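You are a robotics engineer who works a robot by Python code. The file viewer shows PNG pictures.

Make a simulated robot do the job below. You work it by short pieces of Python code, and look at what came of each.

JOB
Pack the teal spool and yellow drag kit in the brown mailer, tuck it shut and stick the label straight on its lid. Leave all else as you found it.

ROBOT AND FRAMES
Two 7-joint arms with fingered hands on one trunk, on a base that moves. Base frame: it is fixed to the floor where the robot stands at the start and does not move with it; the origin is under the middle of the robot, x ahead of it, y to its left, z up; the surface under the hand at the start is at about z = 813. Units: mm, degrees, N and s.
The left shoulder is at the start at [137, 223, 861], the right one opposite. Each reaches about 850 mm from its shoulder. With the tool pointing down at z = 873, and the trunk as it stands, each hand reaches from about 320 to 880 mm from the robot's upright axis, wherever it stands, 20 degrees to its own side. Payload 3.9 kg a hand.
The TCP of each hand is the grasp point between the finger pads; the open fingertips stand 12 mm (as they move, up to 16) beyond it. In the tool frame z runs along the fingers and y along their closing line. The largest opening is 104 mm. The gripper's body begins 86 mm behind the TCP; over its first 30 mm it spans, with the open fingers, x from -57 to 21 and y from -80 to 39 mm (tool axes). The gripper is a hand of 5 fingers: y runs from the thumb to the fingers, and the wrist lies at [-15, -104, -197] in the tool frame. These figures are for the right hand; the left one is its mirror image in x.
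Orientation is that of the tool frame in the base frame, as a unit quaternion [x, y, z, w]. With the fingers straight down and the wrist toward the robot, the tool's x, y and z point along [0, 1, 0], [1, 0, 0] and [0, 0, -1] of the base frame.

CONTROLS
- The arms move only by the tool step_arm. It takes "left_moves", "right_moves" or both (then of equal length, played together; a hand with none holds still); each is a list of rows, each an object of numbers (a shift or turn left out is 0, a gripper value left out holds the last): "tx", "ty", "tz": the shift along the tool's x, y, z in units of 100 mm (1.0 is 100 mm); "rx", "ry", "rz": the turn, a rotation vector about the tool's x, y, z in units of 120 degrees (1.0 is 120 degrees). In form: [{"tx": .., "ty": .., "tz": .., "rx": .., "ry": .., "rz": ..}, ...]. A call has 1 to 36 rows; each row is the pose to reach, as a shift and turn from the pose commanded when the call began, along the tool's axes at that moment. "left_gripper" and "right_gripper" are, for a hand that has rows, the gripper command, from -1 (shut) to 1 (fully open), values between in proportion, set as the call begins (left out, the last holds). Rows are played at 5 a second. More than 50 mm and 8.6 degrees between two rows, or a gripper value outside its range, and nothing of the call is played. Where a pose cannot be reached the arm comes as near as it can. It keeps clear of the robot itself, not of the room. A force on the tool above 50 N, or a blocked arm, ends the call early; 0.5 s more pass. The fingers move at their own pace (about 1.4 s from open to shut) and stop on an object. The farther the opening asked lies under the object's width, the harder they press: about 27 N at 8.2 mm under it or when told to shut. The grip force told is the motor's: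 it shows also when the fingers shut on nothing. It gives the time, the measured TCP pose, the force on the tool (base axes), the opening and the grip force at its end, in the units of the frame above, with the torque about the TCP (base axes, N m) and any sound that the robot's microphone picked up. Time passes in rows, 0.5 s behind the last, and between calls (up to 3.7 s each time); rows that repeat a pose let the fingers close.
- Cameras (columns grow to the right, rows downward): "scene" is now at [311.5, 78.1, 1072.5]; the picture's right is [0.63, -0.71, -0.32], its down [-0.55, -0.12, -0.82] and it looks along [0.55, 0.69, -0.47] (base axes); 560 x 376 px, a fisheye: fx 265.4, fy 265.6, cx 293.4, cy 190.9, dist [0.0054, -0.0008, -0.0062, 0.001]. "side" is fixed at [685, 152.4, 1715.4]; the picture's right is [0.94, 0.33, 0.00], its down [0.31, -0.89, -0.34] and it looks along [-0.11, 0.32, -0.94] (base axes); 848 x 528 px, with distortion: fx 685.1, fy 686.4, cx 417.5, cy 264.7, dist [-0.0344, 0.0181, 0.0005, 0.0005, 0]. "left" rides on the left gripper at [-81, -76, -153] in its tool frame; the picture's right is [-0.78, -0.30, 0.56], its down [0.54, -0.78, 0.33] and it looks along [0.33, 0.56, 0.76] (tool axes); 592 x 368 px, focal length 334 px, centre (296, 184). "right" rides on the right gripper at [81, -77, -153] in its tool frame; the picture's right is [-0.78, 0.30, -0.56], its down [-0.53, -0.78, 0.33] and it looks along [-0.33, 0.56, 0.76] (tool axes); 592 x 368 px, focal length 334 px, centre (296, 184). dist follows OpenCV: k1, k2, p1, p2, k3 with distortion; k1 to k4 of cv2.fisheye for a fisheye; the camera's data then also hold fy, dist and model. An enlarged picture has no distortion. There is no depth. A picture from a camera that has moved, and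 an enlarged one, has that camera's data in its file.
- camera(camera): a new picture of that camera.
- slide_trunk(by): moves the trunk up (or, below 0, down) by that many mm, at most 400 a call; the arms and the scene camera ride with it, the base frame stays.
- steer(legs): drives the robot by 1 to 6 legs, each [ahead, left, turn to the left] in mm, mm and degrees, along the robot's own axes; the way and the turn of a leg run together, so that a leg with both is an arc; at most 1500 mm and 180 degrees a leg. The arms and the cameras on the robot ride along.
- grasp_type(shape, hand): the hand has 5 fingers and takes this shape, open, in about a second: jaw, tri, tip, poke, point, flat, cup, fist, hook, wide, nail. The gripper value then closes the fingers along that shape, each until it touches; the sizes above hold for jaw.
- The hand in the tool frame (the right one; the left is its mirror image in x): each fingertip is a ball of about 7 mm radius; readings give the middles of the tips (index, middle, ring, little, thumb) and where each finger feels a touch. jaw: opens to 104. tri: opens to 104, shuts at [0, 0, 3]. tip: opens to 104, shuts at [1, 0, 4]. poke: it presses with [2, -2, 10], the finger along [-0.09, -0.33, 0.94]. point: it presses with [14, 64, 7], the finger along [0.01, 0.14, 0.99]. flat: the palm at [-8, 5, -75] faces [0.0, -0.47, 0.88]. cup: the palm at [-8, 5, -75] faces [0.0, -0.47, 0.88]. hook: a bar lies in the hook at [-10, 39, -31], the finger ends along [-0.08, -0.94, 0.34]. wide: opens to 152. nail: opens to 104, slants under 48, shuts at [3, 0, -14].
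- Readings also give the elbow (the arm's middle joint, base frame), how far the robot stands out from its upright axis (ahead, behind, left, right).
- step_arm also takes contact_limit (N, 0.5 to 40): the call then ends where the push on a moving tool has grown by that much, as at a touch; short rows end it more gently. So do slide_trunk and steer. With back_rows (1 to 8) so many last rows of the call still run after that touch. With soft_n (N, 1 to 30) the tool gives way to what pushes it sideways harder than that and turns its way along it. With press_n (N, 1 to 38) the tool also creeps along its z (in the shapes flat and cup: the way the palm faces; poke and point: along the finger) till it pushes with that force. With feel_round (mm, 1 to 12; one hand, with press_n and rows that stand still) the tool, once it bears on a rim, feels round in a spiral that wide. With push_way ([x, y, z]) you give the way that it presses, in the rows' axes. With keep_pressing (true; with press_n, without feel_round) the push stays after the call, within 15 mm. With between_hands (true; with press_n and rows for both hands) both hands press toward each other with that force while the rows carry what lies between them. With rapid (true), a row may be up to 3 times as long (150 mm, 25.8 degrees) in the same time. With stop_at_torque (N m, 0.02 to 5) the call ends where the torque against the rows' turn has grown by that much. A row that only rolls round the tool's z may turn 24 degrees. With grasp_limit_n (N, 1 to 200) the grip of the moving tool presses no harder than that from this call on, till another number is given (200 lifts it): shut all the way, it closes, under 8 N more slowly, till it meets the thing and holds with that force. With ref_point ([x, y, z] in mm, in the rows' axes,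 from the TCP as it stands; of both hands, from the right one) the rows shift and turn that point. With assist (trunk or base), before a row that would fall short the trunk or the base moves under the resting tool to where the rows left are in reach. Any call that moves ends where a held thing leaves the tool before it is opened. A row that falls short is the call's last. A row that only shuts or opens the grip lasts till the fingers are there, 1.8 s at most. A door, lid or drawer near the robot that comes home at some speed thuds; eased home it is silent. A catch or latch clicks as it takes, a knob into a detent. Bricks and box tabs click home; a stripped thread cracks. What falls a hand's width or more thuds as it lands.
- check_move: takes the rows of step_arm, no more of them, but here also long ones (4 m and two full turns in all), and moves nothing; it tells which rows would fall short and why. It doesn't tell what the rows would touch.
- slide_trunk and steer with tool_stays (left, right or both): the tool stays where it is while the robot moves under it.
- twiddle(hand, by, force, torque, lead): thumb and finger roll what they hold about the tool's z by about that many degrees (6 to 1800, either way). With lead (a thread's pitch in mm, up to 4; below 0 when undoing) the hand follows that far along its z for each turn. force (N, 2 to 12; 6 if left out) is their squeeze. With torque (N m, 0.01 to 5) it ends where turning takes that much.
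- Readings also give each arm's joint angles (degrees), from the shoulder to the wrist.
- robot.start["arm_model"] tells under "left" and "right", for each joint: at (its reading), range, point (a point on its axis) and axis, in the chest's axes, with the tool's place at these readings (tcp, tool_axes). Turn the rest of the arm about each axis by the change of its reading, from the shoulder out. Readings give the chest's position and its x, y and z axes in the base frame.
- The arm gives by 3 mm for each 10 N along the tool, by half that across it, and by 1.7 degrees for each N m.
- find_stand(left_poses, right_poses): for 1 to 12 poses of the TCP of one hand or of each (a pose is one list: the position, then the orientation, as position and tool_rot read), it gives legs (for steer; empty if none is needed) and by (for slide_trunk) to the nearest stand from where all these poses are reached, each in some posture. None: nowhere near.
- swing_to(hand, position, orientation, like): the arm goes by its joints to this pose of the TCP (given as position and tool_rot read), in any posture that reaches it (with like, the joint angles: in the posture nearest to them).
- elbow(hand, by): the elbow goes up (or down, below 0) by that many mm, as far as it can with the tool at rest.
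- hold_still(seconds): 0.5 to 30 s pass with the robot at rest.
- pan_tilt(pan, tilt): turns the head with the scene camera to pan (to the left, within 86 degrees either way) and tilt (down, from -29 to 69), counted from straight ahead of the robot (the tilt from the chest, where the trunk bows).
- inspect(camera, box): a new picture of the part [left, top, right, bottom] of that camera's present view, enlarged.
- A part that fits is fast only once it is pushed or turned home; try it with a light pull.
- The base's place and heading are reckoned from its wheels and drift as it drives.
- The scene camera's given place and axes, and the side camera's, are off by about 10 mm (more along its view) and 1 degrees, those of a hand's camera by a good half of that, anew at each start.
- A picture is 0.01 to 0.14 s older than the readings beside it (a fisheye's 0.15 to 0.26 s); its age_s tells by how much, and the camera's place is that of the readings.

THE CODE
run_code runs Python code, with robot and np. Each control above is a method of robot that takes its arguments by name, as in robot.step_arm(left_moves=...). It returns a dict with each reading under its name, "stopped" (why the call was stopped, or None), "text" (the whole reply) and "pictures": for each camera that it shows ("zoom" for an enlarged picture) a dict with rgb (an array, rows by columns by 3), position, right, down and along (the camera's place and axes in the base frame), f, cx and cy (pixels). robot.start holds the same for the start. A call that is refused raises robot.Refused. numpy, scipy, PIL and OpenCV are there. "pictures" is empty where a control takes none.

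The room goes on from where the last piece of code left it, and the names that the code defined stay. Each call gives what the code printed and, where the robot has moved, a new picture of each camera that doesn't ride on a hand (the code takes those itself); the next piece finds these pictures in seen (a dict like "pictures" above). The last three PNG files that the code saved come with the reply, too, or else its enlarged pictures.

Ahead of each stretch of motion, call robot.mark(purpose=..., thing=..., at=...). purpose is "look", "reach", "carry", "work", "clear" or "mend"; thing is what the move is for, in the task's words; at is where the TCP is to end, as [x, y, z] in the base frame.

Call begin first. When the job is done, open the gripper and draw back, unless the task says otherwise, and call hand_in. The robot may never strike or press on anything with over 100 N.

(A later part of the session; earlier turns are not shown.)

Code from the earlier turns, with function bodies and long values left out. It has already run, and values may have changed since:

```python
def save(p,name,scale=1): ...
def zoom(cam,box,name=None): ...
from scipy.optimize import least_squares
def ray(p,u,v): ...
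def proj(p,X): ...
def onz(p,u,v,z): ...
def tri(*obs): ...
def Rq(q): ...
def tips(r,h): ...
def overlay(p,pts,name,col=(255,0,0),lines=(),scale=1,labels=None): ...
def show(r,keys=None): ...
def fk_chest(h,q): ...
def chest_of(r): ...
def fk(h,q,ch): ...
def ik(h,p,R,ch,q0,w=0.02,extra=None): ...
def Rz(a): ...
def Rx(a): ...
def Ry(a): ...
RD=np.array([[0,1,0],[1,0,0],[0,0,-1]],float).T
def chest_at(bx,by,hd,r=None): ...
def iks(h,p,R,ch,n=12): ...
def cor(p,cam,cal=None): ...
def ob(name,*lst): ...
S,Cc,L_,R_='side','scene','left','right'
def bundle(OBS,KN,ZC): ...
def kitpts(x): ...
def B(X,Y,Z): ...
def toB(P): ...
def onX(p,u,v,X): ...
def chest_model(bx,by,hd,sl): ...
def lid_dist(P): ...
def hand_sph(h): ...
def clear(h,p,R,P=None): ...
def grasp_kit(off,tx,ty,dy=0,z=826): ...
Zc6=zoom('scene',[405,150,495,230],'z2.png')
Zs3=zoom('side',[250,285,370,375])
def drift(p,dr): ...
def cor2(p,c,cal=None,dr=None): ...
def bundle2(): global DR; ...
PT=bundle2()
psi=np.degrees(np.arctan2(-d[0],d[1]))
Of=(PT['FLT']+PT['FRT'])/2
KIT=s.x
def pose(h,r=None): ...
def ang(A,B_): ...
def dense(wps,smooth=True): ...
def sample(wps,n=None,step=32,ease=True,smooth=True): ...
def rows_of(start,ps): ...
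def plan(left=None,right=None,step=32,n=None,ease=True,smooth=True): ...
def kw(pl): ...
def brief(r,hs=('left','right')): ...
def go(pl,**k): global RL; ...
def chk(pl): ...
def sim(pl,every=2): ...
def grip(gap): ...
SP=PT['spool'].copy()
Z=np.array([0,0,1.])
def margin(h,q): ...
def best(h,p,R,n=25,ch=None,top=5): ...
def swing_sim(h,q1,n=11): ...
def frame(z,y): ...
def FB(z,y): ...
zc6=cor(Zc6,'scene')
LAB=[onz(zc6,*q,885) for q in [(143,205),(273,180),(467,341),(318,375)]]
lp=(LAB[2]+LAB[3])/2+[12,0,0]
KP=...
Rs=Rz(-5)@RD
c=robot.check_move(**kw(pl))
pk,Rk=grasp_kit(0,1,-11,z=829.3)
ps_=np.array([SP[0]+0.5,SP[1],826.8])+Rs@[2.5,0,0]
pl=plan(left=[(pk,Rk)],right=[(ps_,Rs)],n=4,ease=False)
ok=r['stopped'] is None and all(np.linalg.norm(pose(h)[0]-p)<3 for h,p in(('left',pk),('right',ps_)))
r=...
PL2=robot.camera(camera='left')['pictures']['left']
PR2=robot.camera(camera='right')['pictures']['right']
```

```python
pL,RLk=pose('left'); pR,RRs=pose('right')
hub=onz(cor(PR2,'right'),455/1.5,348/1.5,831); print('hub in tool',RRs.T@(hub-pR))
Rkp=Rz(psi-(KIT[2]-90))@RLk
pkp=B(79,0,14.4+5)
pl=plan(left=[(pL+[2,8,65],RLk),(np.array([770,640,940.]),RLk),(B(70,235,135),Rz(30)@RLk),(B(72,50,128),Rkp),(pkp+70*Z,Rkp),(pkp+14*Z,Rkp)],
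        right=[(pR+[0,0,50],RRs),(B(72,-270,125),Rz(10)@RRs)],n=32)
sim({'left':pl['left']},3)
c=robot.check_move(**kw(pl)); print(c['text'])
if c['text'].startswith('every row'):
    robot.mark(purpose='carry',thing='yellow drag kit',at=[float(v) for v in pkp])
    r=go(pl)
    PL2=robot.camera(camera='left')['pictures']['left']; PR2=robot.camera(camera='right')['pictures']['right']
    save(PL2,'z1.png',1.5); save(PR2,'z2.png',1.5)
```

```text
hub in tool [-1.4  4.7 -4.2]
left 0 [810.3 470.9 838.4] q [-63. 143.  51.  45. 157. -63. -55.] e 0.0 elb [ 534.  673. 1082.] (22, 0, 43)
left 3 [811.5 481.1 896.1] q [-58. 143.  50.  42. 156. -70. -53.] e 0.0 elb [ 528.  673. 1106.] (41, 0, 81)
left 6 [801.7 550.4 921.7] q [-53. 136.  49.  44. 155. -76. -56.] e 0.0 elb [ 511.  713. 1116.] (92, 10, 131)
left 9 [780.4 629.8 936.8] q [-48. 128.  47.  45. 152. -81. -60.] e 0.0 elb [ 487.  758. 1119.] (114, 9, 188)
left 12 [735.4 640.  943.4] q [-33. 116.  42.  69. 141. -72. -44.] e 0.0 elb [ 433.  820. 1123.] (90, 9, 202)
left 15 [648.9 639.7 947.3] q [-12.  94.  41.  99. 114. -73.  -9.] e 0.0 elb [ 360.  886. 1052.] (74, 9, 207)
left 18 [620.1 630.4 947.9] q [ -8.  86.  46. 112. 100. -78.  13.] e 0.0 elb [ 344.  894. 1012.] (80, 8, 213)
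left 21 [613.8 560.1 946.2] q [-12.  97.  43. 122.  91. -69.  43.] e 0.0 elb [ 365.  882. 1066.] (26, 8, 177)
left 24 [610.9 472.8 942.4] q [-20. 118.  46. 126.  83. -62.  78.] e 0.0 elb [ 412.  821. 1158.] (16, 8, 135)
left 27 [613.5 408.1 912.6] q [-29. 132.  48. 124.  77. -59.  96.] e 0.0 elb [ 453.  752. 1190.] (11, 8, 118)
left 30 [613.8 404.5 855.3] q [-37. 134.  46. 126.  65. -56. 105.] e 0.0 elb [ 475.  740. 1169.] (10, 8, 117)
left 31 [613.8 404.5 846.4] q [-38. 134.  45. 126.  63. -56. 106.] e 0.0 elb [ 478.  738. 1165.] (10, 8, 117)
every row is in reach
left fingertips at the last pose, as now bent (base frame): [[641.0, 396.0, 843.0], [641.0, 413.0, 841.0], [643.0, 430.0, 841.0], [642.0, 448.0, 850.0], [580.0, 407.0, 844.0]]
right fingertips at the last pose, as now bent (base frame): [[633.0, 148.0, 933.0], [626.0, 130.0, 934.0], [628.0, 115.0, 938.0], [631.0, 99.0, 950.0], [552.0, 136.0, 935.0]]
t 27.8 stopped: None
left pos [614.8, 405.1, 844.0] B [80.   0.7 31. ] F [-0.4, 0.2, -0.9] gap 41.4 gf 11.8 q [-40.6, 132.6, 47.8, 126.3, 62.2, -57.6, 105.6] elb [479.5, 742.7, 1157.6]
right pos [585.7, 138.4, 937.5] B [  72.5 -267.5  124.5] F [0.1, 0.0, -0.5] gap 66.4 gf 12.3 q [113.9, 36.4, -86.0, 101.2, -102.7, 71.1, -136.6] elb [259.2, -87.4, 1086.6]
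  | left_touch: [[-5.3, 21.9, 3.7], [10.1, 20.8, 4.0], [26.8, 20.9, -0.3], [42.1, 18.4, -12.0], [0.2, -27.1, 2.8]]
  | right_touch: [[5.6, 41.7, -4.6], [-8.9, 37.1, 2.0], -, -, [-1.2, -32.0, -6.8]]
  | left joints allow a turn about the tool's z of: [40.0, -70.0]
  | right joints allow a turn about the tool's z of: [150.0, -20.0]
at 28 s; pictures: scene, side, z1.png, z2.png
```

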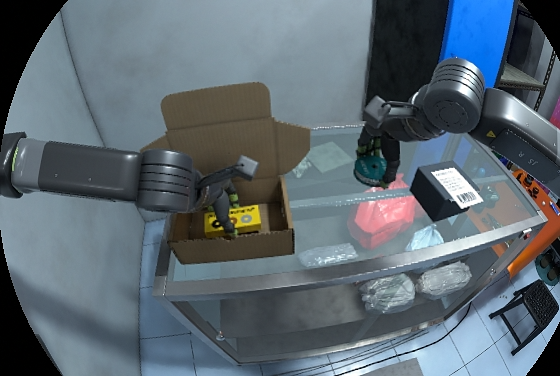

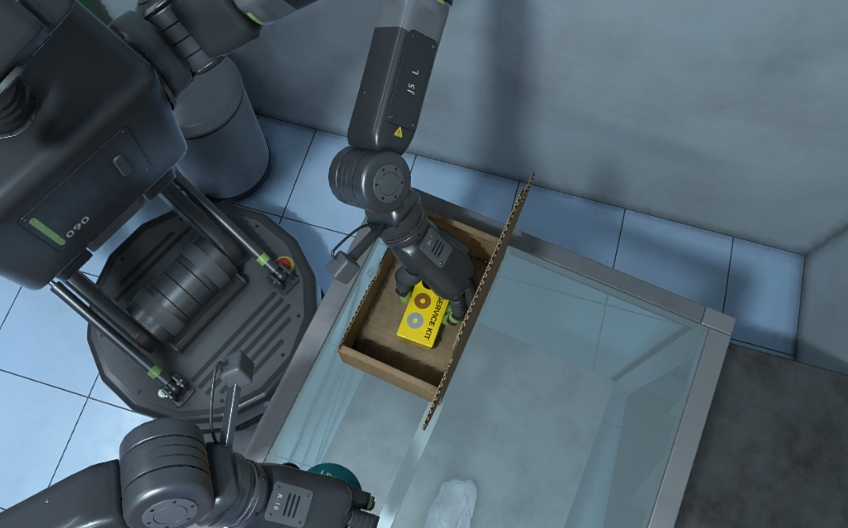

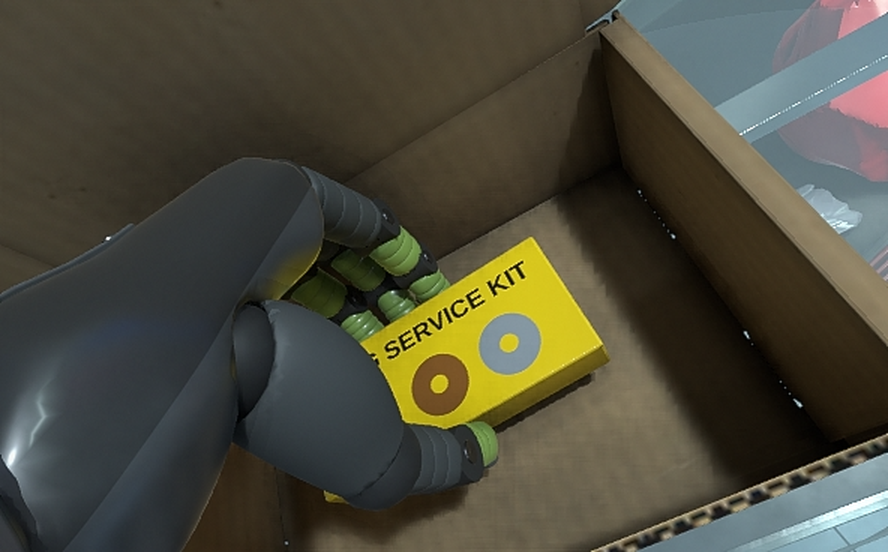

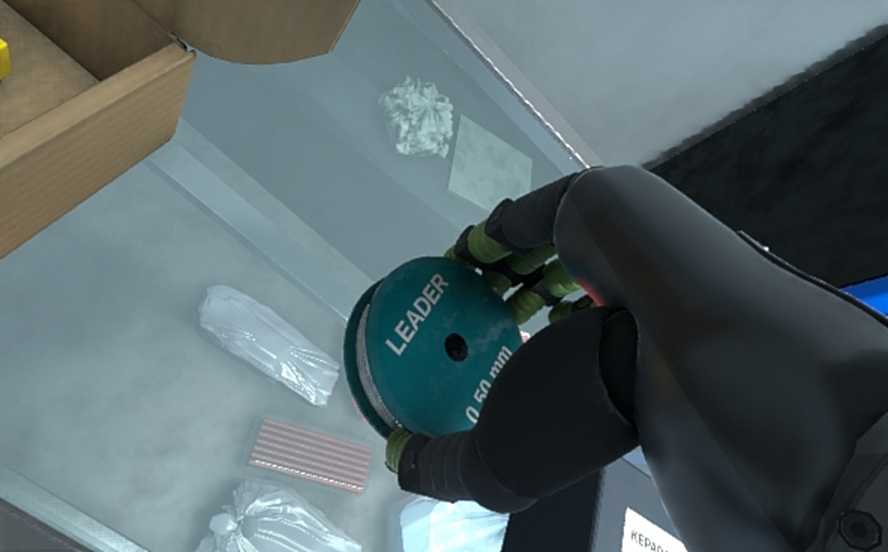

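```python
pL,_=pose('left')
pl=plan(left=[(B(79,0,15.5),Rkp)],n=5,ease=False)
robot.mark(purpose='carry',thing='yellow drag kit',at=[float(v) for v in B(79,0,18)])
r=go(pl,contact_limit=2.5)
if pose('left')[0][2]<835:
    robot.mark(purpose='clear',thing='yellow drag kit',at=[float(v) for v in pose('left')[0]])
    r=robot.step_arm(left_moves=[{}],left_gripper=grip(60)); RL=r; brief(r,['left']); print(r['left_fingertips'])
PL2=robot.camera(camera='left')['pictures']['left']; save(PL2,'z1.png',1.5)
```

```text
t 29.3 stopped: None
left pos [612.4, 403.6, 831.1] B [77.7 -1.  18.1] F [-0.1, -0.3, -0.4] gap 41.0 gf 11.9 q [-42.5, 132.9, 47.2, 126.8, 59.1, -57.3, 107.9] elb [484.9, 741.1, 1150.7]
  | left_touch: [[-7.2, 22.1, 3.6], [11.1, 21.0, 4.1], [26.8, 19.8, 0.7], [42.2, 18.7, -11.8], [-0.5, -27.8, 3.2]]
  | right_touch: [[4.7, 41.1, -5.5], [-8.7, 36.6, 0.9], -, -, [-0.8, -32.8, -7.1]]
  | left joints allow a turn about the tool's z of: [40.0, -70.0]
t 31.3 stopped: None
left pos [612.3, 404.5, 830.8] B [77.5 -0.1 17.8] F [-1.8, 0.0, 0.8] gap 61.6 gf 0.0 q [-42.6, 132.9, 47.1, 126.8, 58.9, -57.4, 108.1] elb [486.2, 741.2, 1151.5]
  | left_mean force: [-0.34, 0.0, -0.17]
  | left_touch: [-, [11.3, 66.1, -36.7], [31.1, 38.2, 8.2], -, -]
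  | right_mean force: [-0.08, -0.07, -0.13]
  | right_touch: [[4.4, 41.4, -5.5], [-9.3, 36.7, 1.0], -, -, [-1.4, -32.0, -7.6]]
  | left joints allow a turn about the tool's z of: [40.0, -70.0]
[[-6.8, 35.9, 4.1], [10.7, 37.1, 3.6], [27.4, 37.2, 1.5], [42.9, 39.6, -11.3], [-0.2, -37.7, 2.5]]
at 31 s; pictures: scene, side, z1.png
```

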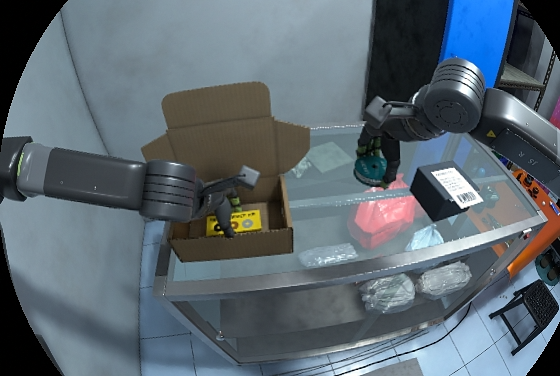

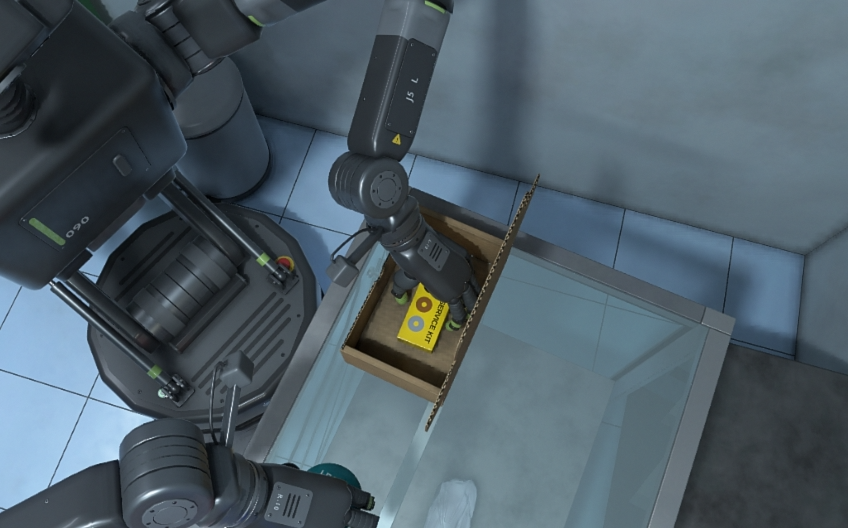

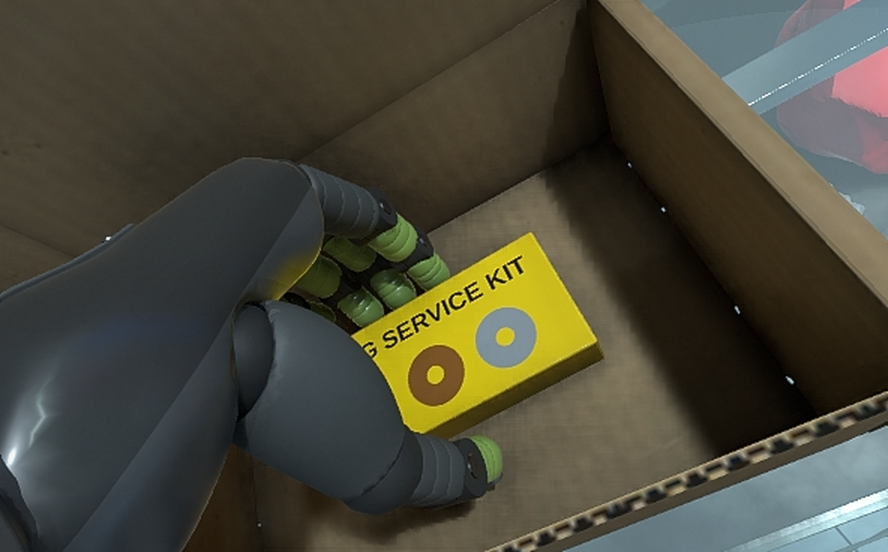

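```python
# model points in the box frame (front-centre of floor)
MB={n:toB(PT[n]) for n in('FLT','FRT','FRB','FLB','BRT','BRB','HL','NL','NR','WLT','WRT','WLB','WRB','LLT','LRT','IBL')}
Zs4=zoom('side',[320,310,520,435],'z1.png'); Zs5=zoom('side',[400,160,600,285],'z2.png'); Zc8=zoom('scene',[135,75,325,270],'z3.png')
print({n:proj(cor(Zs4,'side'),PT[n]) for n in('FRT','FRB','BRT','BRB','WRT','LRT')})
print({n:proj(cor(Zs5,'side'),PT[n]) for n in('WLT','LLT')})
print({n:proj(cor(Zc8,'scene'),PT[n]) for n in MB})
```

```text
{'FRT': array([ 71.7, 163.2]), 'FRB': array([ 99.2, 217.1]), 'BRT': array([514.7, 364.9]), 'BRB': array([508. , 400.5]), 'WRT': array([438.9, 482.6]), 'LRT': array([545.7, 226.3])}
{'WLT': array([565.8,  52.5]), 'LLT': array([500.1, 196. ])}
{'FLT': array([145.1, 474.8]), 'FRT': array([474.6, 433.7]), 'FRB': array([475.2, 493.3]), 'FLB': array([183.1, 531.5]), 'BRT': array([450.9, 303.5]), 'BRB': array([452.7, 364. ]), 'HL': array([196.8, 330.1]), 'NL': array([297.2, 454.5]), 'NR': array([331.2, 451.5]), 'WLT': array([ 57.5, 229. ]), 'WRT': array([515. , 189.4]), 'WLB': array([ 86.2, 281.6]), 'WRB': array([514. , 240.2]), 'LLT': array([136.6, 183.5]), 'LRT': array([427.1, 159.5]), 'IBL': array([220. , 390.4])}
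at 31 s; pictures: z1.png, z2.png, z3.png
```

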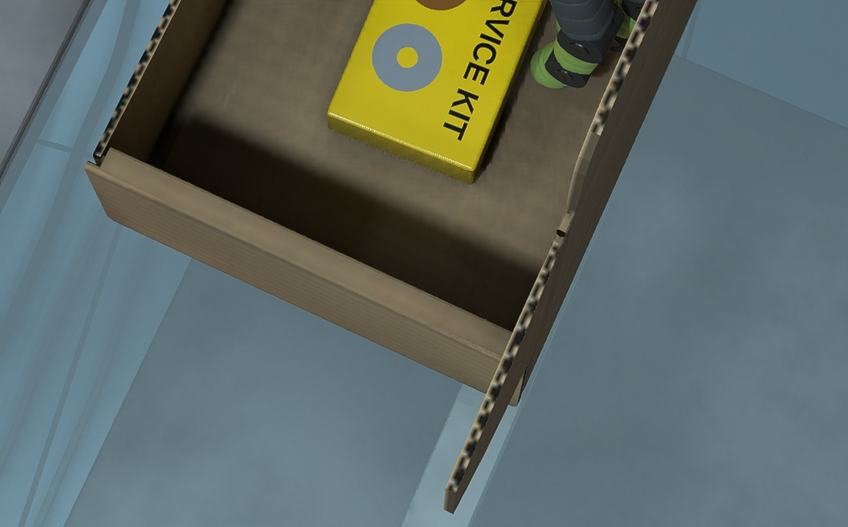

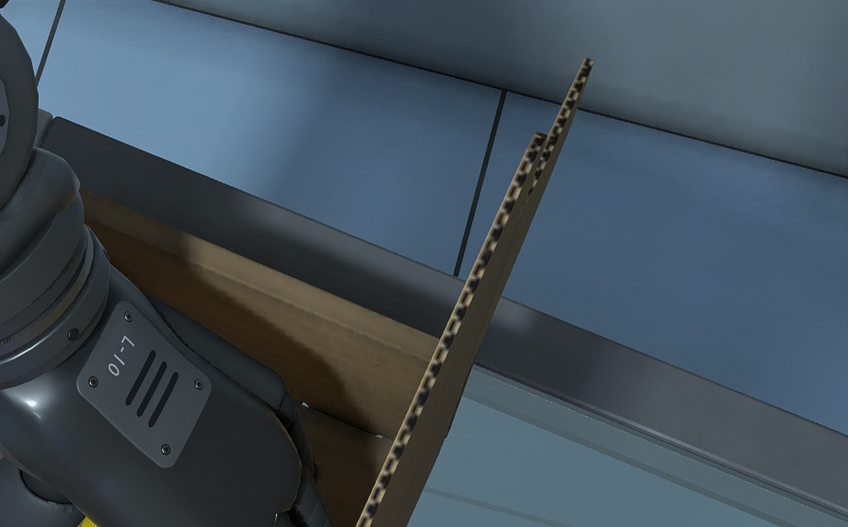

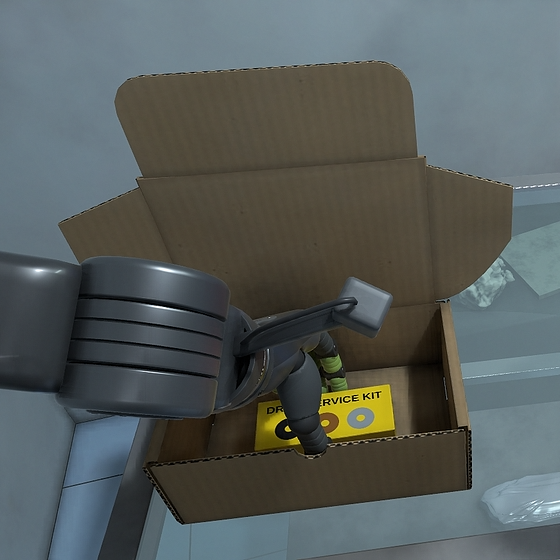

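```python
def fitbox(obs,apply=True):
    global Of,psi
    def f(x):
        e=[]
        for n,c,p,u,v in obs:
            X=np.array([x[0],x[1],813])+Rz(x[2])@MB[n]; o,d=ray(cor(p,c),u,v); w=X-o; e.append(w-d*(w@d))
        return np.concatenate(e)
    s=least_squares(f,[Of[0],Of[1],psi],loss='soft_l1')
    print('box',s.x,'moved',s.x-[Of[0],Of[1],psi],'res',np.linalg.norm(s.fun.reshape(-1,3),axis=1))
    if apply: Of=np.array([s.x[0],s.x[1],813]); psi=s.x[2]
fitbox([('FRT',S,Zs4,85,164),('FRB',S,Zs4,109,218),('BRB',S,Zs4,517,405),('WRT',S,Zs4,446,489),('LRT',S,Zs4,561,233),('WLT',S,Zs5,587,60),('FLT',Cc,Zc8,144,467),('FRT',Cc,Zc8,471,429),('FLB',Cc,Zc8,183,523)])
zs4=cor(Zs4,'side'); print('kit corners',toB(onz(zs4,328,114,836.5)),toB(onz(zs4,473,172,836.5)))
IDX={'left':np.array([-6.9,57.7,3.5]),'right':np.array([5.8,57.4,3.3])}
def wingR(h,pitch=30):
    sg=1 if h=='left' else -1
    return FB([0,-sg*np.cos(np.radians(pitch)),-np.sin(np.radians(pitch))],[1,0,0])
def tip_at(h,Pb,R,tip=None): return (B(*Pb)-R@(IDX[h] if tip is None else tip),R)
pL,RLk=pose('left'); pR,RRs=pose('right')
RwL=wingR('left')
Rsp=Rz(55+5)@Rs
wl=[(pL+[-2,0,25],RLk),(B(55,10,115),RLk),(B(45,130,150),FB([0,-.55,-.83],[1,0,0])),tip_at('left',(125,205,140),RwL),tip_at('left',(162,185,133),RwL)]
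wr=[(pR+[0,0,1],RRs),(B(64,-200,125),Rz(30)@RRs),(B(62,-20,118),Rsp),(B(66,-4,85),Rsp)]
pl=plan(left=wl,right=wr,n=26)
sim(pl,3); chk(pl)
print([ (i,np.linalg.norm(a[0]-b[0]).round()) for i,(a,b) in enumerate(zip(pl['left'],pl['right']))])
```

```text
box [540.  412.   -5.3] moved [ 4.9  1.2 -0.7] res [0.2 0.7 0.4 0.7 0.5 0.8 0.5 0.8 0.9]
kit corners [ 51.2 -54.2  23.5] [ 99.9 -51.9  23.5]
left 0 [611.9 404.5 837.4] q [-42. 133.  47. 126.  60. -57. 107.] e 0.0 elb [ 483.  740. 1153.] (17, 8, 125)
left 3 [604.6 406.6 886.2] q [-35. 131.  50. 127.  70. -60. 101.] e 0.0 elb [ 464.  751. 1174.] (25, 8, 132)
left 6 [595.6 417.7 929.2] q [-28. 128.  52. 128.  78. -63.  95.] e 0.0 elb [ 444.  771. 1183.] (35, 8, 145)
left 9 [595.9 457.6 949.3] q [-24. 112.  51. 130.  80. -61.  86.] e 0.0 elb [ 407.  837. 1132.] (38, 8, 158)
left 12 [596.5 515.7 961.4] q [-20.  93.  52. 130.  86. -63.  71.] e 0.0 elb [ 357.  887. 1045.] (43, 8, 196)
left 15 [598.6 557.8 962.1] q [-18.  78.  55. 127.  92. -64.  58.] e 0.0 elb [317. 899. 976.] (55, 8, 218)
left 18 [608.  595.6 956.8] q [-18.  69.  55. 120. 100. -63.  47.] e 0.0 elb [289. 896. 929.] (78, 8, 238)
left 21 [624.  616.  949.7] q [-15.  64.  51. 113. 108. -60.  38.] e 0.0 elb [280. 889. 904.] (90, 8, 249)
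left 24 [656.3 597.5 942.8] q [-11.  70.  40. 109. 111. -52.  36.] e 0.0 elb [304. 891. 927.] (72, 8, 217)
left 25 [661.7 593.  941.8] q [-11.  71.  38. 108. 111. -50.  36.] e 0.0 elb [309. 892. 933.] (68, 8, 211)
right 0 [585.7 138.5 938.5] q [ 114.   36.  -86.  101. -102.   71. -138.] e 0.0 elb [ 262.  -88. 1083.] (104, 9, 219)
right 3 [585.5 148.4 938.4] q [ 112.   36.  -84.   99.  -98.   68. -148.] e 0.0 elb [ 264.  -88. 1078.] (95, 9, 218)
right 6 [585.2 171.4 938.3] q [ 111.   34.  -83.   98.  -94.   67. -157.] e 0.0 elb [ 274.  -81. 1074.] (79, 9, 209)
right 9 [585.  200.  938.1] q [ 110.   31.  -82.   96.  -90.   66. -166.] e 0.0 elb [ 288.  -70. 1070.] (49, 8, 195)
right 12 [585.8 235.3 937.7] q [ 108.   26.  -79.   94.  -90.   67. -169.] e 0.2 elb [ 308.  -52. 1062.] (13, 8, 178)
right 15 [589.  286.4 936.8] q [ 108.   19.  -79.   92.  -90.   66. -169.] e 2.0 elb [ 332.  -21. 1064.] (10, 8, 147)
right 18 [593.6 339.9 934.9] q [ 109.   12.  -81.   88.  -90.   64. -169.] e 5.8 elb [ 354.   15. 1071.] (11, 8, 117)
right 21 [598.8 381.1 931.8] q [ 110.    6.  -83.   85.  -90.   62. -169.] e 13.7 elb [ 367.   45. 1077.] (11, 8, 102)
right 24 [604.5 400.2 903.6] q [ 110.    3.  -88.   83.  -90.   57. -169.] e 13.9 elb [ 373.   59. 1075.] (7, 8, 89)
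right 25 [605.3 401.9 898. ] q [ 110.    3.  -89.   83.  -90.   56. -169.] e 13.7 elb [ 374.   61. 1074.] (6, 8, 87)
right hand would fall short: row 20, 21, 22, 23, 24, 25, 26 (row 20: joint 7 at its end (1 is at the shoulder); short by 7.0 mm and 1.0 degrees; another posture of the arm reaches the last pose; with assist the robot looks for a place from which the rows are in reach)
left fingertips at the last pose, as now bent (base frame): [[697.0, 583.0, 946.0], [700.0, 593.0, 931.0], [700.0, 602.0, 918.0], [703.0, 621.0, 911.0], [624.0, 594.0, 941.0]]
right fingertips at the last pose, as now bent (base frame): [[629.0, 443.0, 893.0], [638.0, 427.0, 895.0], [651.0, 419.0, 899.0], [665.0, 411.0, 911.0], [587.0, 374.0, 896.0]]
[(0, np.float64(286.0)), (1, np.float64(280.0)), (2, np.float64(272.0)), (3, np.float64(264.0)), (4, np.float64(257.0)), (5, np.float64(252.0)), (6, np.float64(247.0)), (7, np.float64(246.0)), (8, np.float64(250.0)), (9, np.float64(258.0)), (10, np.float64(268.0)), (11, np.float64(277.0)), (12, np.float64(282.0)), (13, np.float64(282.0)), (14, np.float64(278.0)), (15, np.float64(273.0)), (16, np.float64(268.0)), (17, np.float64(263.0)), (18, np.float64(257.0)), (19, np.float64(251.0)), (20, np.float64(244.0)), (21, np.float64(237.0)), (22, np.float64(228.0)), (23, np.float64(216.0)), (24, np.float64(208.0)), (25, np.float64(204.0))]
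at 31 s; pictures: scene, side
```

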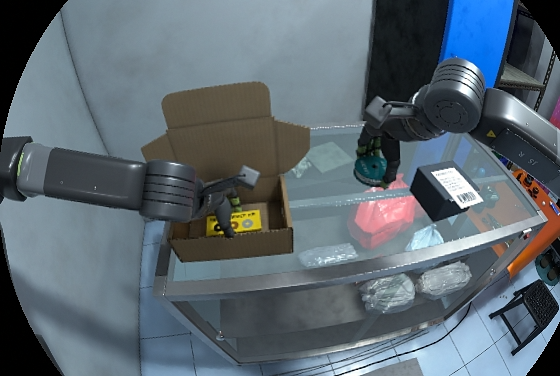

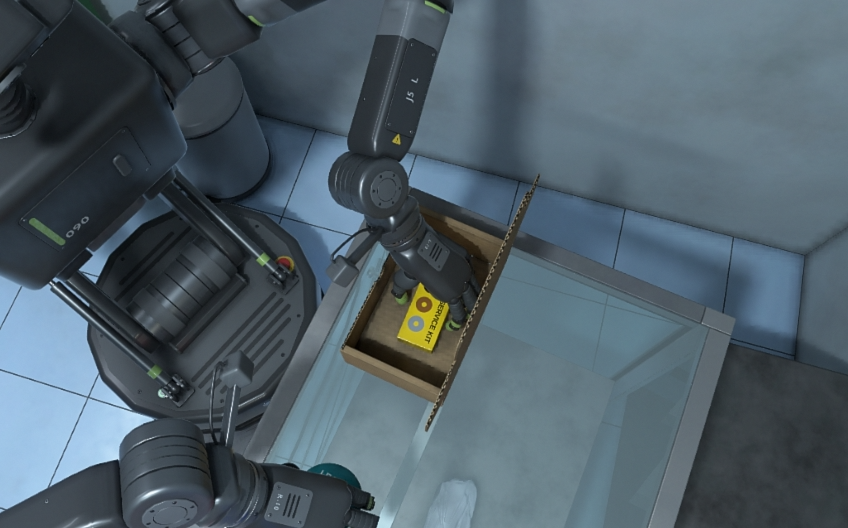

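```python
p1=np.array([504.9,297.1,1120.7]); R1=Rq([0.819,0.573,0.0,0.002]); zs3=cor(Zs3,'side')
for nm,q,zt in [('idx PIP out',(545,85),-42),('mid PIP out',(530,295),-42),('mid PIP out2',(487,330),-42),('mid PIP out3',(562,250),-42),('ring PIP out',(385,345),-42),('ring PIP out2',(350,385),-42),('ring3',(425,305),-42),('lit PIP',(205,345),-52),('lit2',(175,380),-52),('mid DIP',(555,345),-15),('ring DIP',(450,405),-18)]:
    print(nm,R1.T@(onz(zs3,*q,1120.7-zt)-p1))
Zt=zoom('scene',[340,110,420,195],'z1.png')
Zt2=zoom('side',[290,450,400,528],'z2.png')
print(RL['right_fingertips'])
```

```text
idx PIP out [ 12.9  51.  -41.9]
mid PIP out [-11.5  70.2 -41.7]
mid PIP out2 [-19.2  68.9 -41.7]
mid PIP out3 [ -3.8  69.3 -41.8]
ring PIP out [-29.9  59.3 -41.7]
ring PIP out2 [-37.3  59.4 -41.7]
ring3 [-22.1  59.7 -41.8]
lit PIP [-46.6  43.  -51.8]
lit2 [-52.8  43.2 -51.7]
mid DIP [-11.8  71.  -14.7]
ring DIP [-28.6  65.9 -17.7]
[[4.6, 46.9, 6.6], [-10.4, 39.3, 3.4], [-26.9, 40.3, 0.0], [-43.2, 41.7, -11.8], [0.6, -34.1, 3.2]]
at 31 s; pictures: z1.png, z2.png
```

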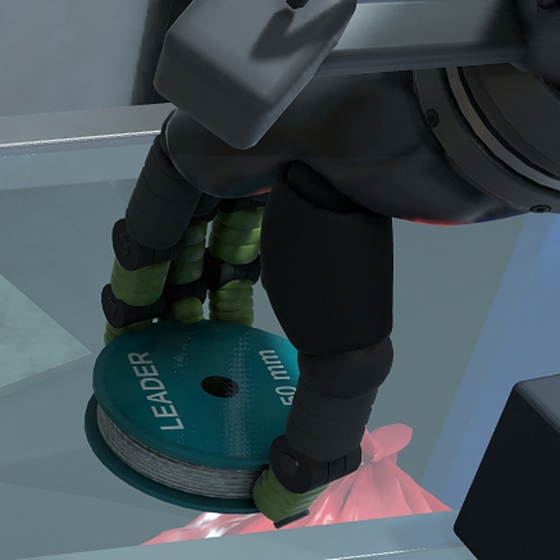

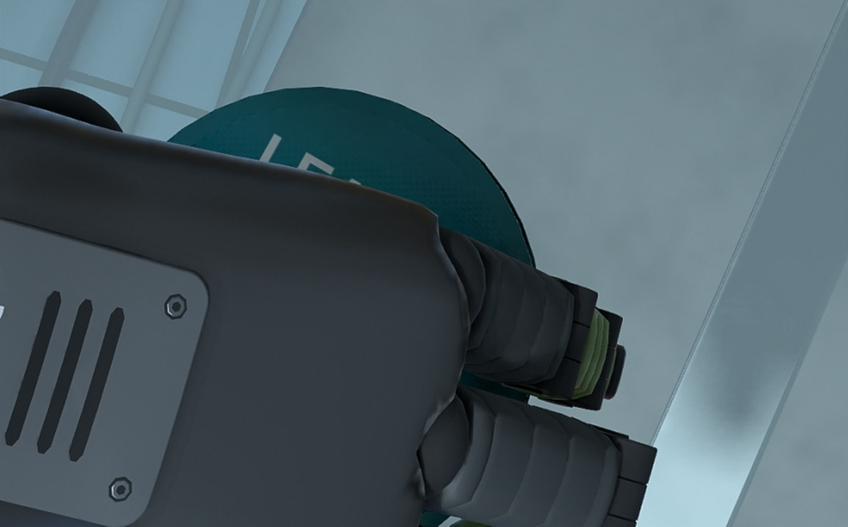

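```python
Rsp=Rz(psi)@Ry(-3)@Rz(48)@RD
wr=[(pR+[0,0,1],RRs),(B(60,-200,125),Rz(12)@RRs),(B(58,-25,118),Rsp),(B(63,-4,80),Rsp),(B(64.5,-4,50),Rsp)]
pl=plan(left=wl,right=wr,n=27)
c=robot.check_move(**kw(pl)); print(c['text'])
if c['text'].startswith('every row'):
    robot.mark(purpose='carry',thing='teal spool',at=[float(v) for v in B(64.5,-4,38)])
    r=go(pl)
    print(r['left_fingertips'],toB(tips(r,'left')))
    PL2=robot.camera(camera='left')['pictures']['left']; PR2=robot.camera(camera='right')['pictures']['right']
    save(PL2,'z1.png',1.5); save(PR2,'z2.png',1.5)
```

```text
every row is in reach
left fingertips at the last pose, as now bent (base frame): [[697.0, 583.0, 946.0], [700.0, 593.0, 931.0], [700.0, 602.0, 918.0], [703.0, 621.0, 911.0], [624.0, 594.0, 941.0]]
right fingertips at the last pose, as now bent (base frame): [[636.0, 437.0, 860.0], [641.0, 420.0, 862.0], [652.0, 409.0, 867.0], [664.0, 399.0, 880.0], [580.0, 379.0, 860.0]]
t 37.6 stopped: None
left pos [661.8, 592.2, 942.2] B [104.5 190.7 129.2] F [-0.3, -0.2, -0.6] gap 60.9 gf 0.0 q [-9.1, 70.9, 37.9, 109.3, 109.5, -51.2, 38.1] elb [312.0, 891.3, 928.7]
right pos [604.4, 401.9, 862.9] B [65.1 -4.1 49.9] F [0.1, 0.3, -0.1] gap 66.4 gf 12.7 q [105.4, 4.1, -88.2, 88.0, -104.5, 57.0, -154.1] elb [373.9, 55.3, 1045.9]
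  | right_touch: [[5.4, 40.1, -5.1], [-9.0, 36.8, 0.9], -, -, [-0.9, -31.4, -5.7]]
  | left joints allow a turn about the tool's z of: [130.0, -160.0]
  | right joints allow a turn about the tool's z of: [100.0, -10.0]
[[-7.2, 38.2, 3.6], [10.4, 37.2, 4.0], [27.4, 37.2, 1.5], [42.9, 39.6, -11.3], [-0.2, -37.7, 2.5]] [[142.7 184.1 133.5]
 [141.7 192.5 118. ]
 [141.6 203.1 104.6]
 [144.  222.   97.5]
 [ 66.8 188.4 128.3]]
at 38 s; pictures: scene, side, z1.png, z2.png
```

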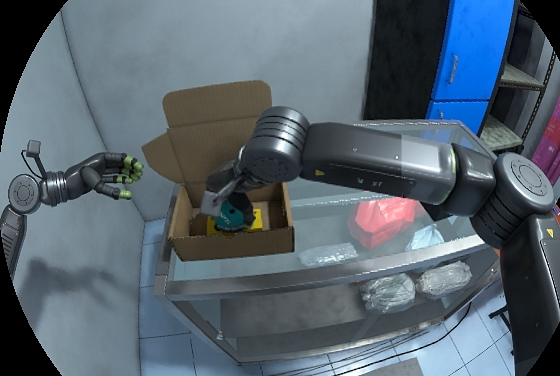

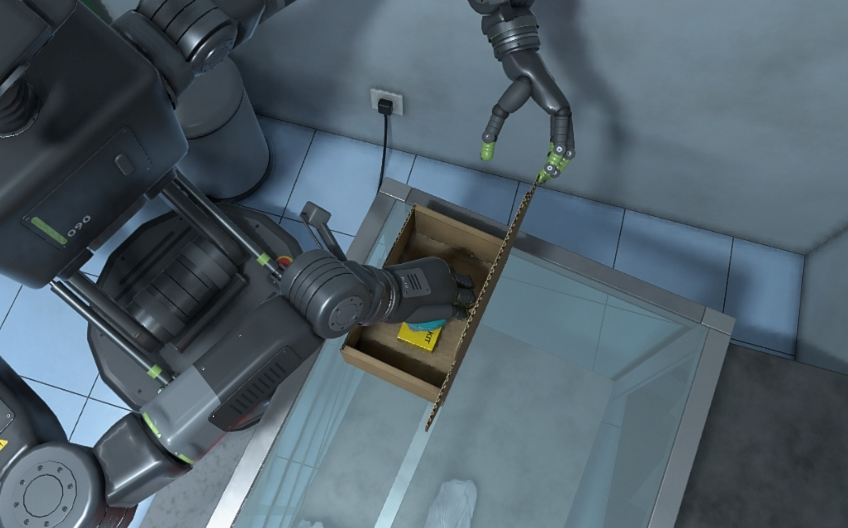

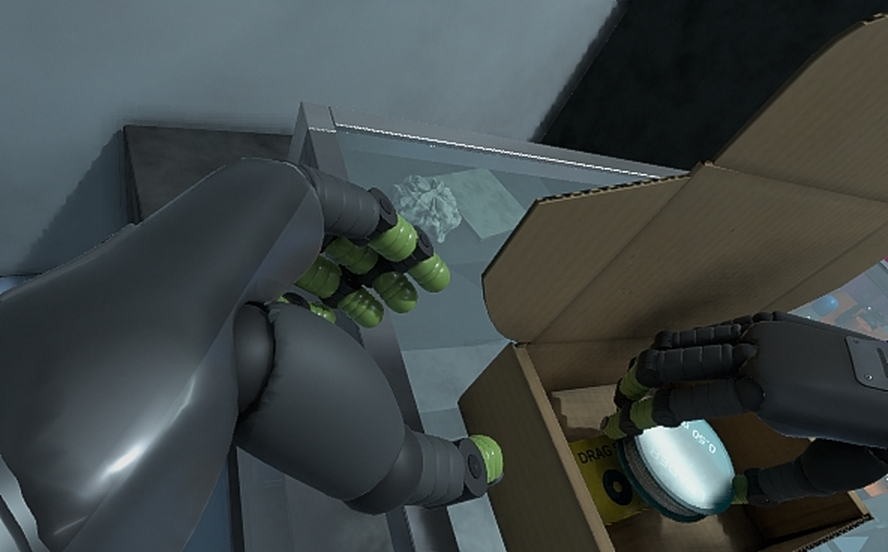

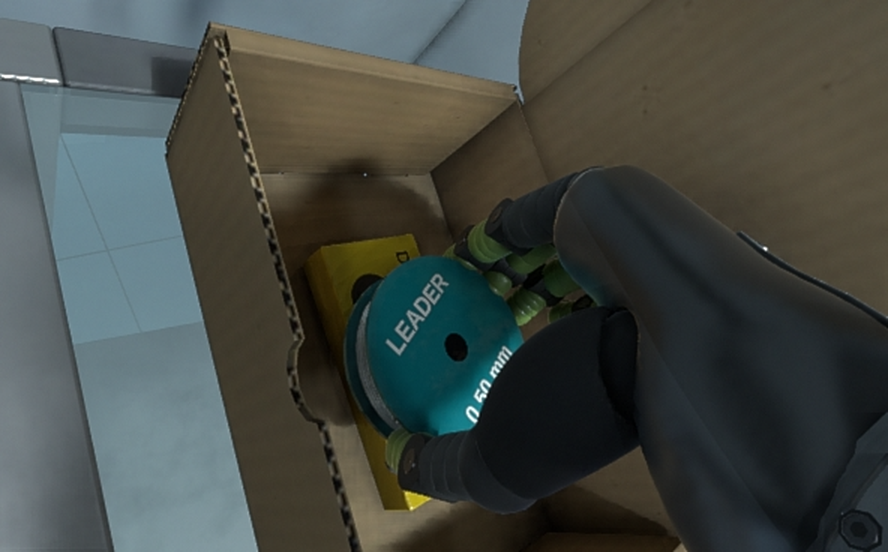

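```python
robot.mark(purpose='carry',thing='teal spool',at=[float(v) for v in B(65,-4,37)])
r=robot.step_arm(right_moves=[{'tz':0.05},{'tz':0.09}]+[{'tz':0.09}]*4,press_n=5,keep_pressing=True); RL=r; brief(r,['right'])
PL2=robot.camera(camera='left')['pictures']['left']; PR2=robot.camera(camera='right')['pictures']['right']
save(PL2,'z1.png',1.5); save(PR2,'z2.png',1.5)
Zs5=zoom('side',[440,120,640,245]); overlay(cor(Zs5,'side'),[B(*MB['WLT']),B(*MB['LLT'])]+list(tips(r,'left')),'z3.png')
```

```text
t 39.0 stopped: None
right pos [605.2, 402.5, 846.6] B [65.9 -3.4 33.6] F [-0.8, 0.0, 4.9] gap 66.3 gf 11.4 q [103.7, 4.1, -89.4, 88.1, -106.5, 55.3, -153.6] elb [377.2, 58.1, 1035.5]
  | left_mean force: [-0.07, 0.05, -0.06]
  | right_mean force: [0.05, -0.47, 1.34]
  | right_still pressing with: 5
  | right_touch: [[4.8, 40.9, -5.7], [-8.8, 35.6, 3.1], -, -, [-1.5, -32.1, -6.1]]
  | right joints allow a turn about the tool's z of: [100.0, -10.0]
at 39 s; pictures: scene, side, z1.png, z2.png, z3.png
```

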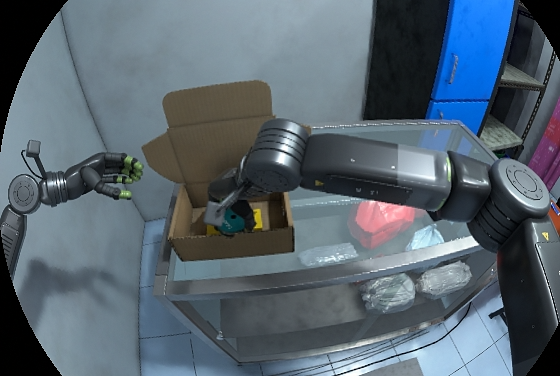

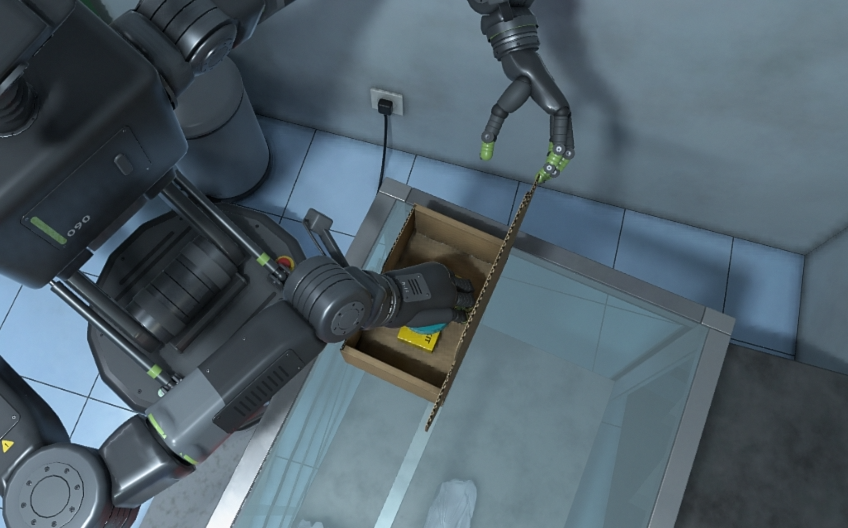

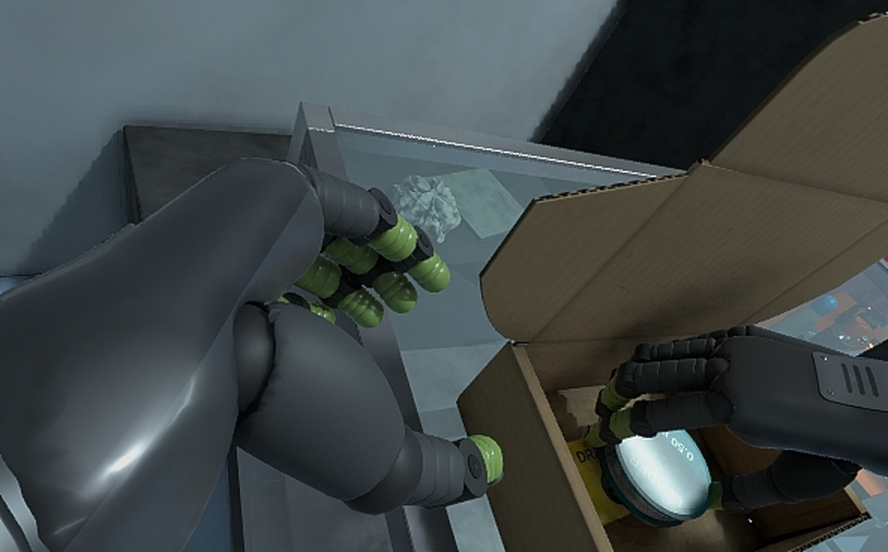

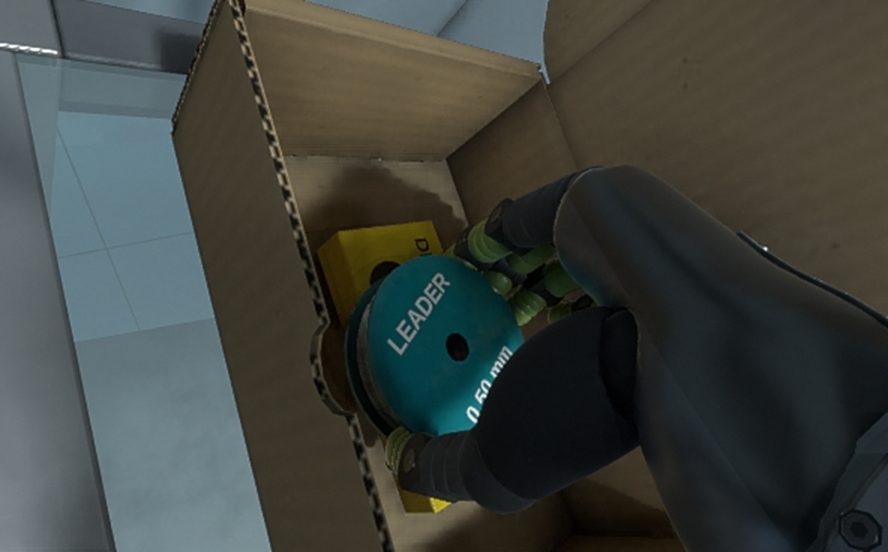

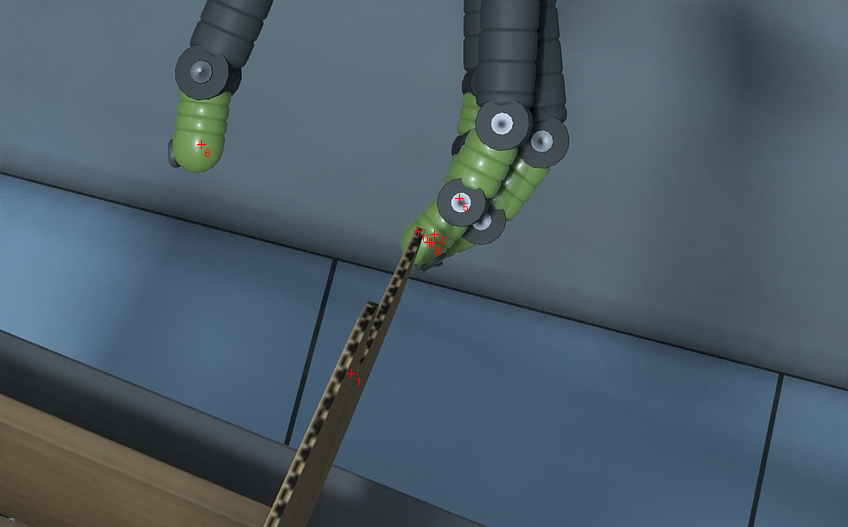

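```python
def wing_tip(h,phi,rho=50,Zt=133):
    sg=1 if h=='left' else -1; f=np.radians(phi)
    return (139.5-rho*np.sin(f)+9.5*np.cos(f), sg*(98+rho*np.cos(f)+9.5*np.sin(f)), Zt)
tipL=np.array(RL['left_fingertips'][0])
ps=[tip_at('left',q,RwL,tipL) for q in [(152,177,133),(154,163,133),(152,150,133)]+[wing_tip('left',f) for f in range(5,61,11)]]
robot.mark(purpose='work',thing='left side flap of the brown mailer',at=[float(v) for v in ps[-1][0]])
r=go({'left':ps+[ps[-1]]*0}); print(toB(tips(r,'left'))[0],r['right_force'],r['left_torque'])
Zs5=zoom('side',[400,130,600,255]); overlay(cor(Zs5,'side'),[B(*MB['WLT']),B(*MB['LLT'])]+list(tips(r,'left')[:1]),'z1.png')
PL2=robot.camera(camera='left')['pictures']['left']; save(PL2,'z2.png',1.5)
```

```text
t 41.2 stopped: None
left pos [614.8, 547.3, 940.2] B [ 61.9 141.6 127.2] F [0.5, 3.2, 0.7] gap 60.9 gf 0.1 q [-14.3, 68.0, 41.7, 123.4, 98.8, -48.0, 52.1] elb [294.5, 893.5, 916.6]
  | left_touch: [[-7.2, 32.7, 6.5], -, -, -, -]
  | right_still pressing with: 5
  | right_touch: [[5.2, 42.1, -6.4], [-8.7, 36.1, 4.2], -, -, [-1.3, -31.8, -4.6]]
  | left joints allow a turn about the tool's z of: [200.0, -160.0]
[ 98.8 135.8 129.8] [-1.9, -0.9, 3.9] [-0.01, 0.01, 0.1]
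at 41 s; pictures: scene, side, z1.png, z2.png
```

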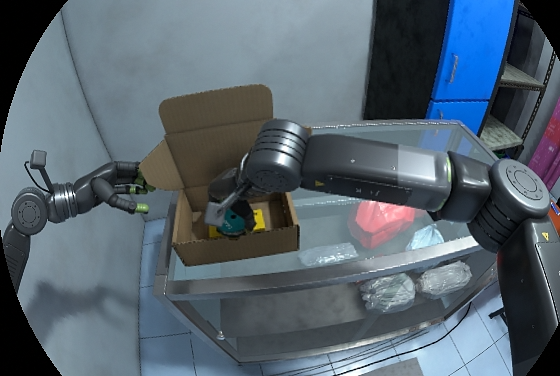

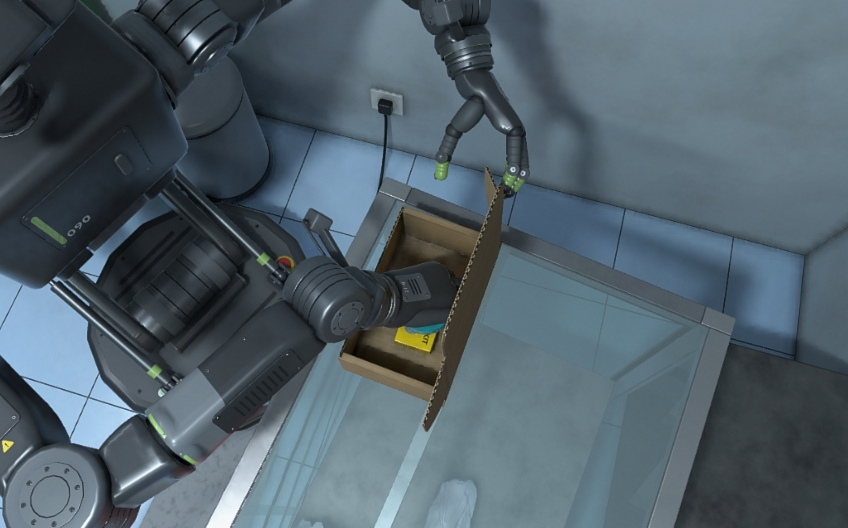

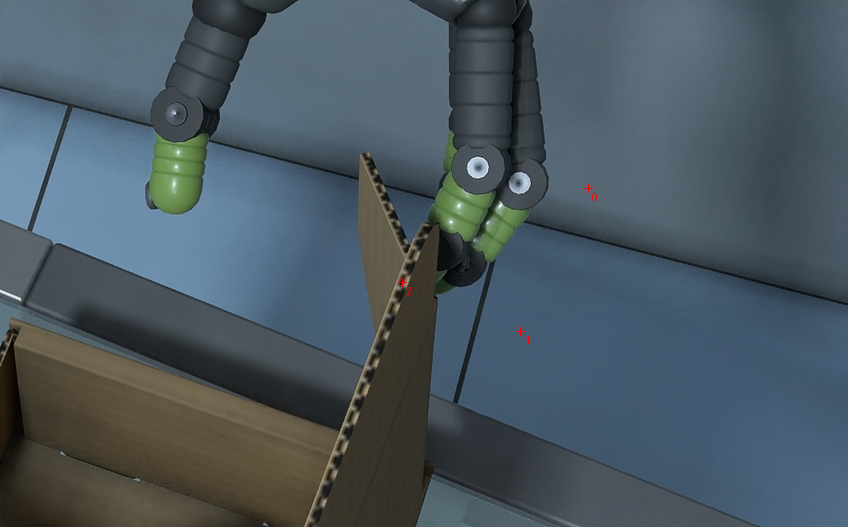

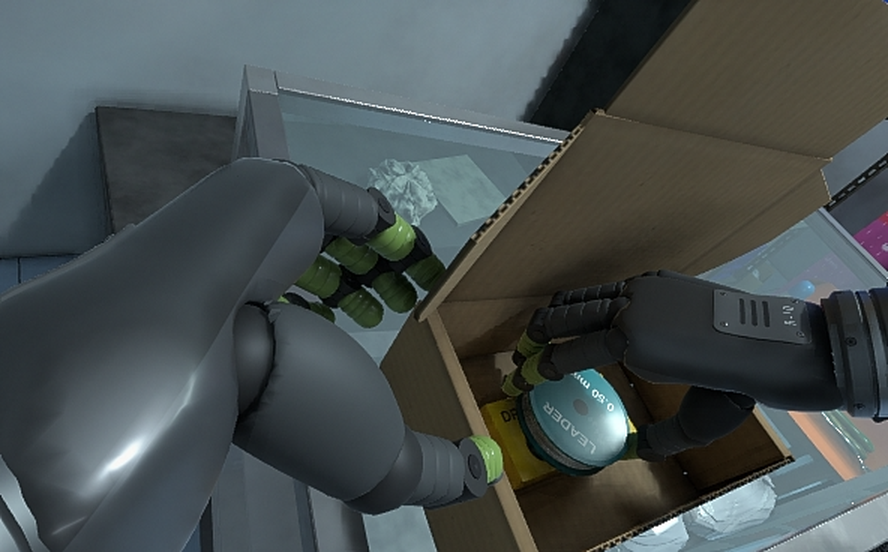

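```python
Zs6=zoom('side',[320,310,520,435],'z1.png'); Zc9=zoom('scene',[125,80,315,275],'z2.png')
Zs7=zoom('side',[370,150,540,256],'z3.png')
```

```text
at 41 s; pictures: z1.png, z2.png, z3.png
```

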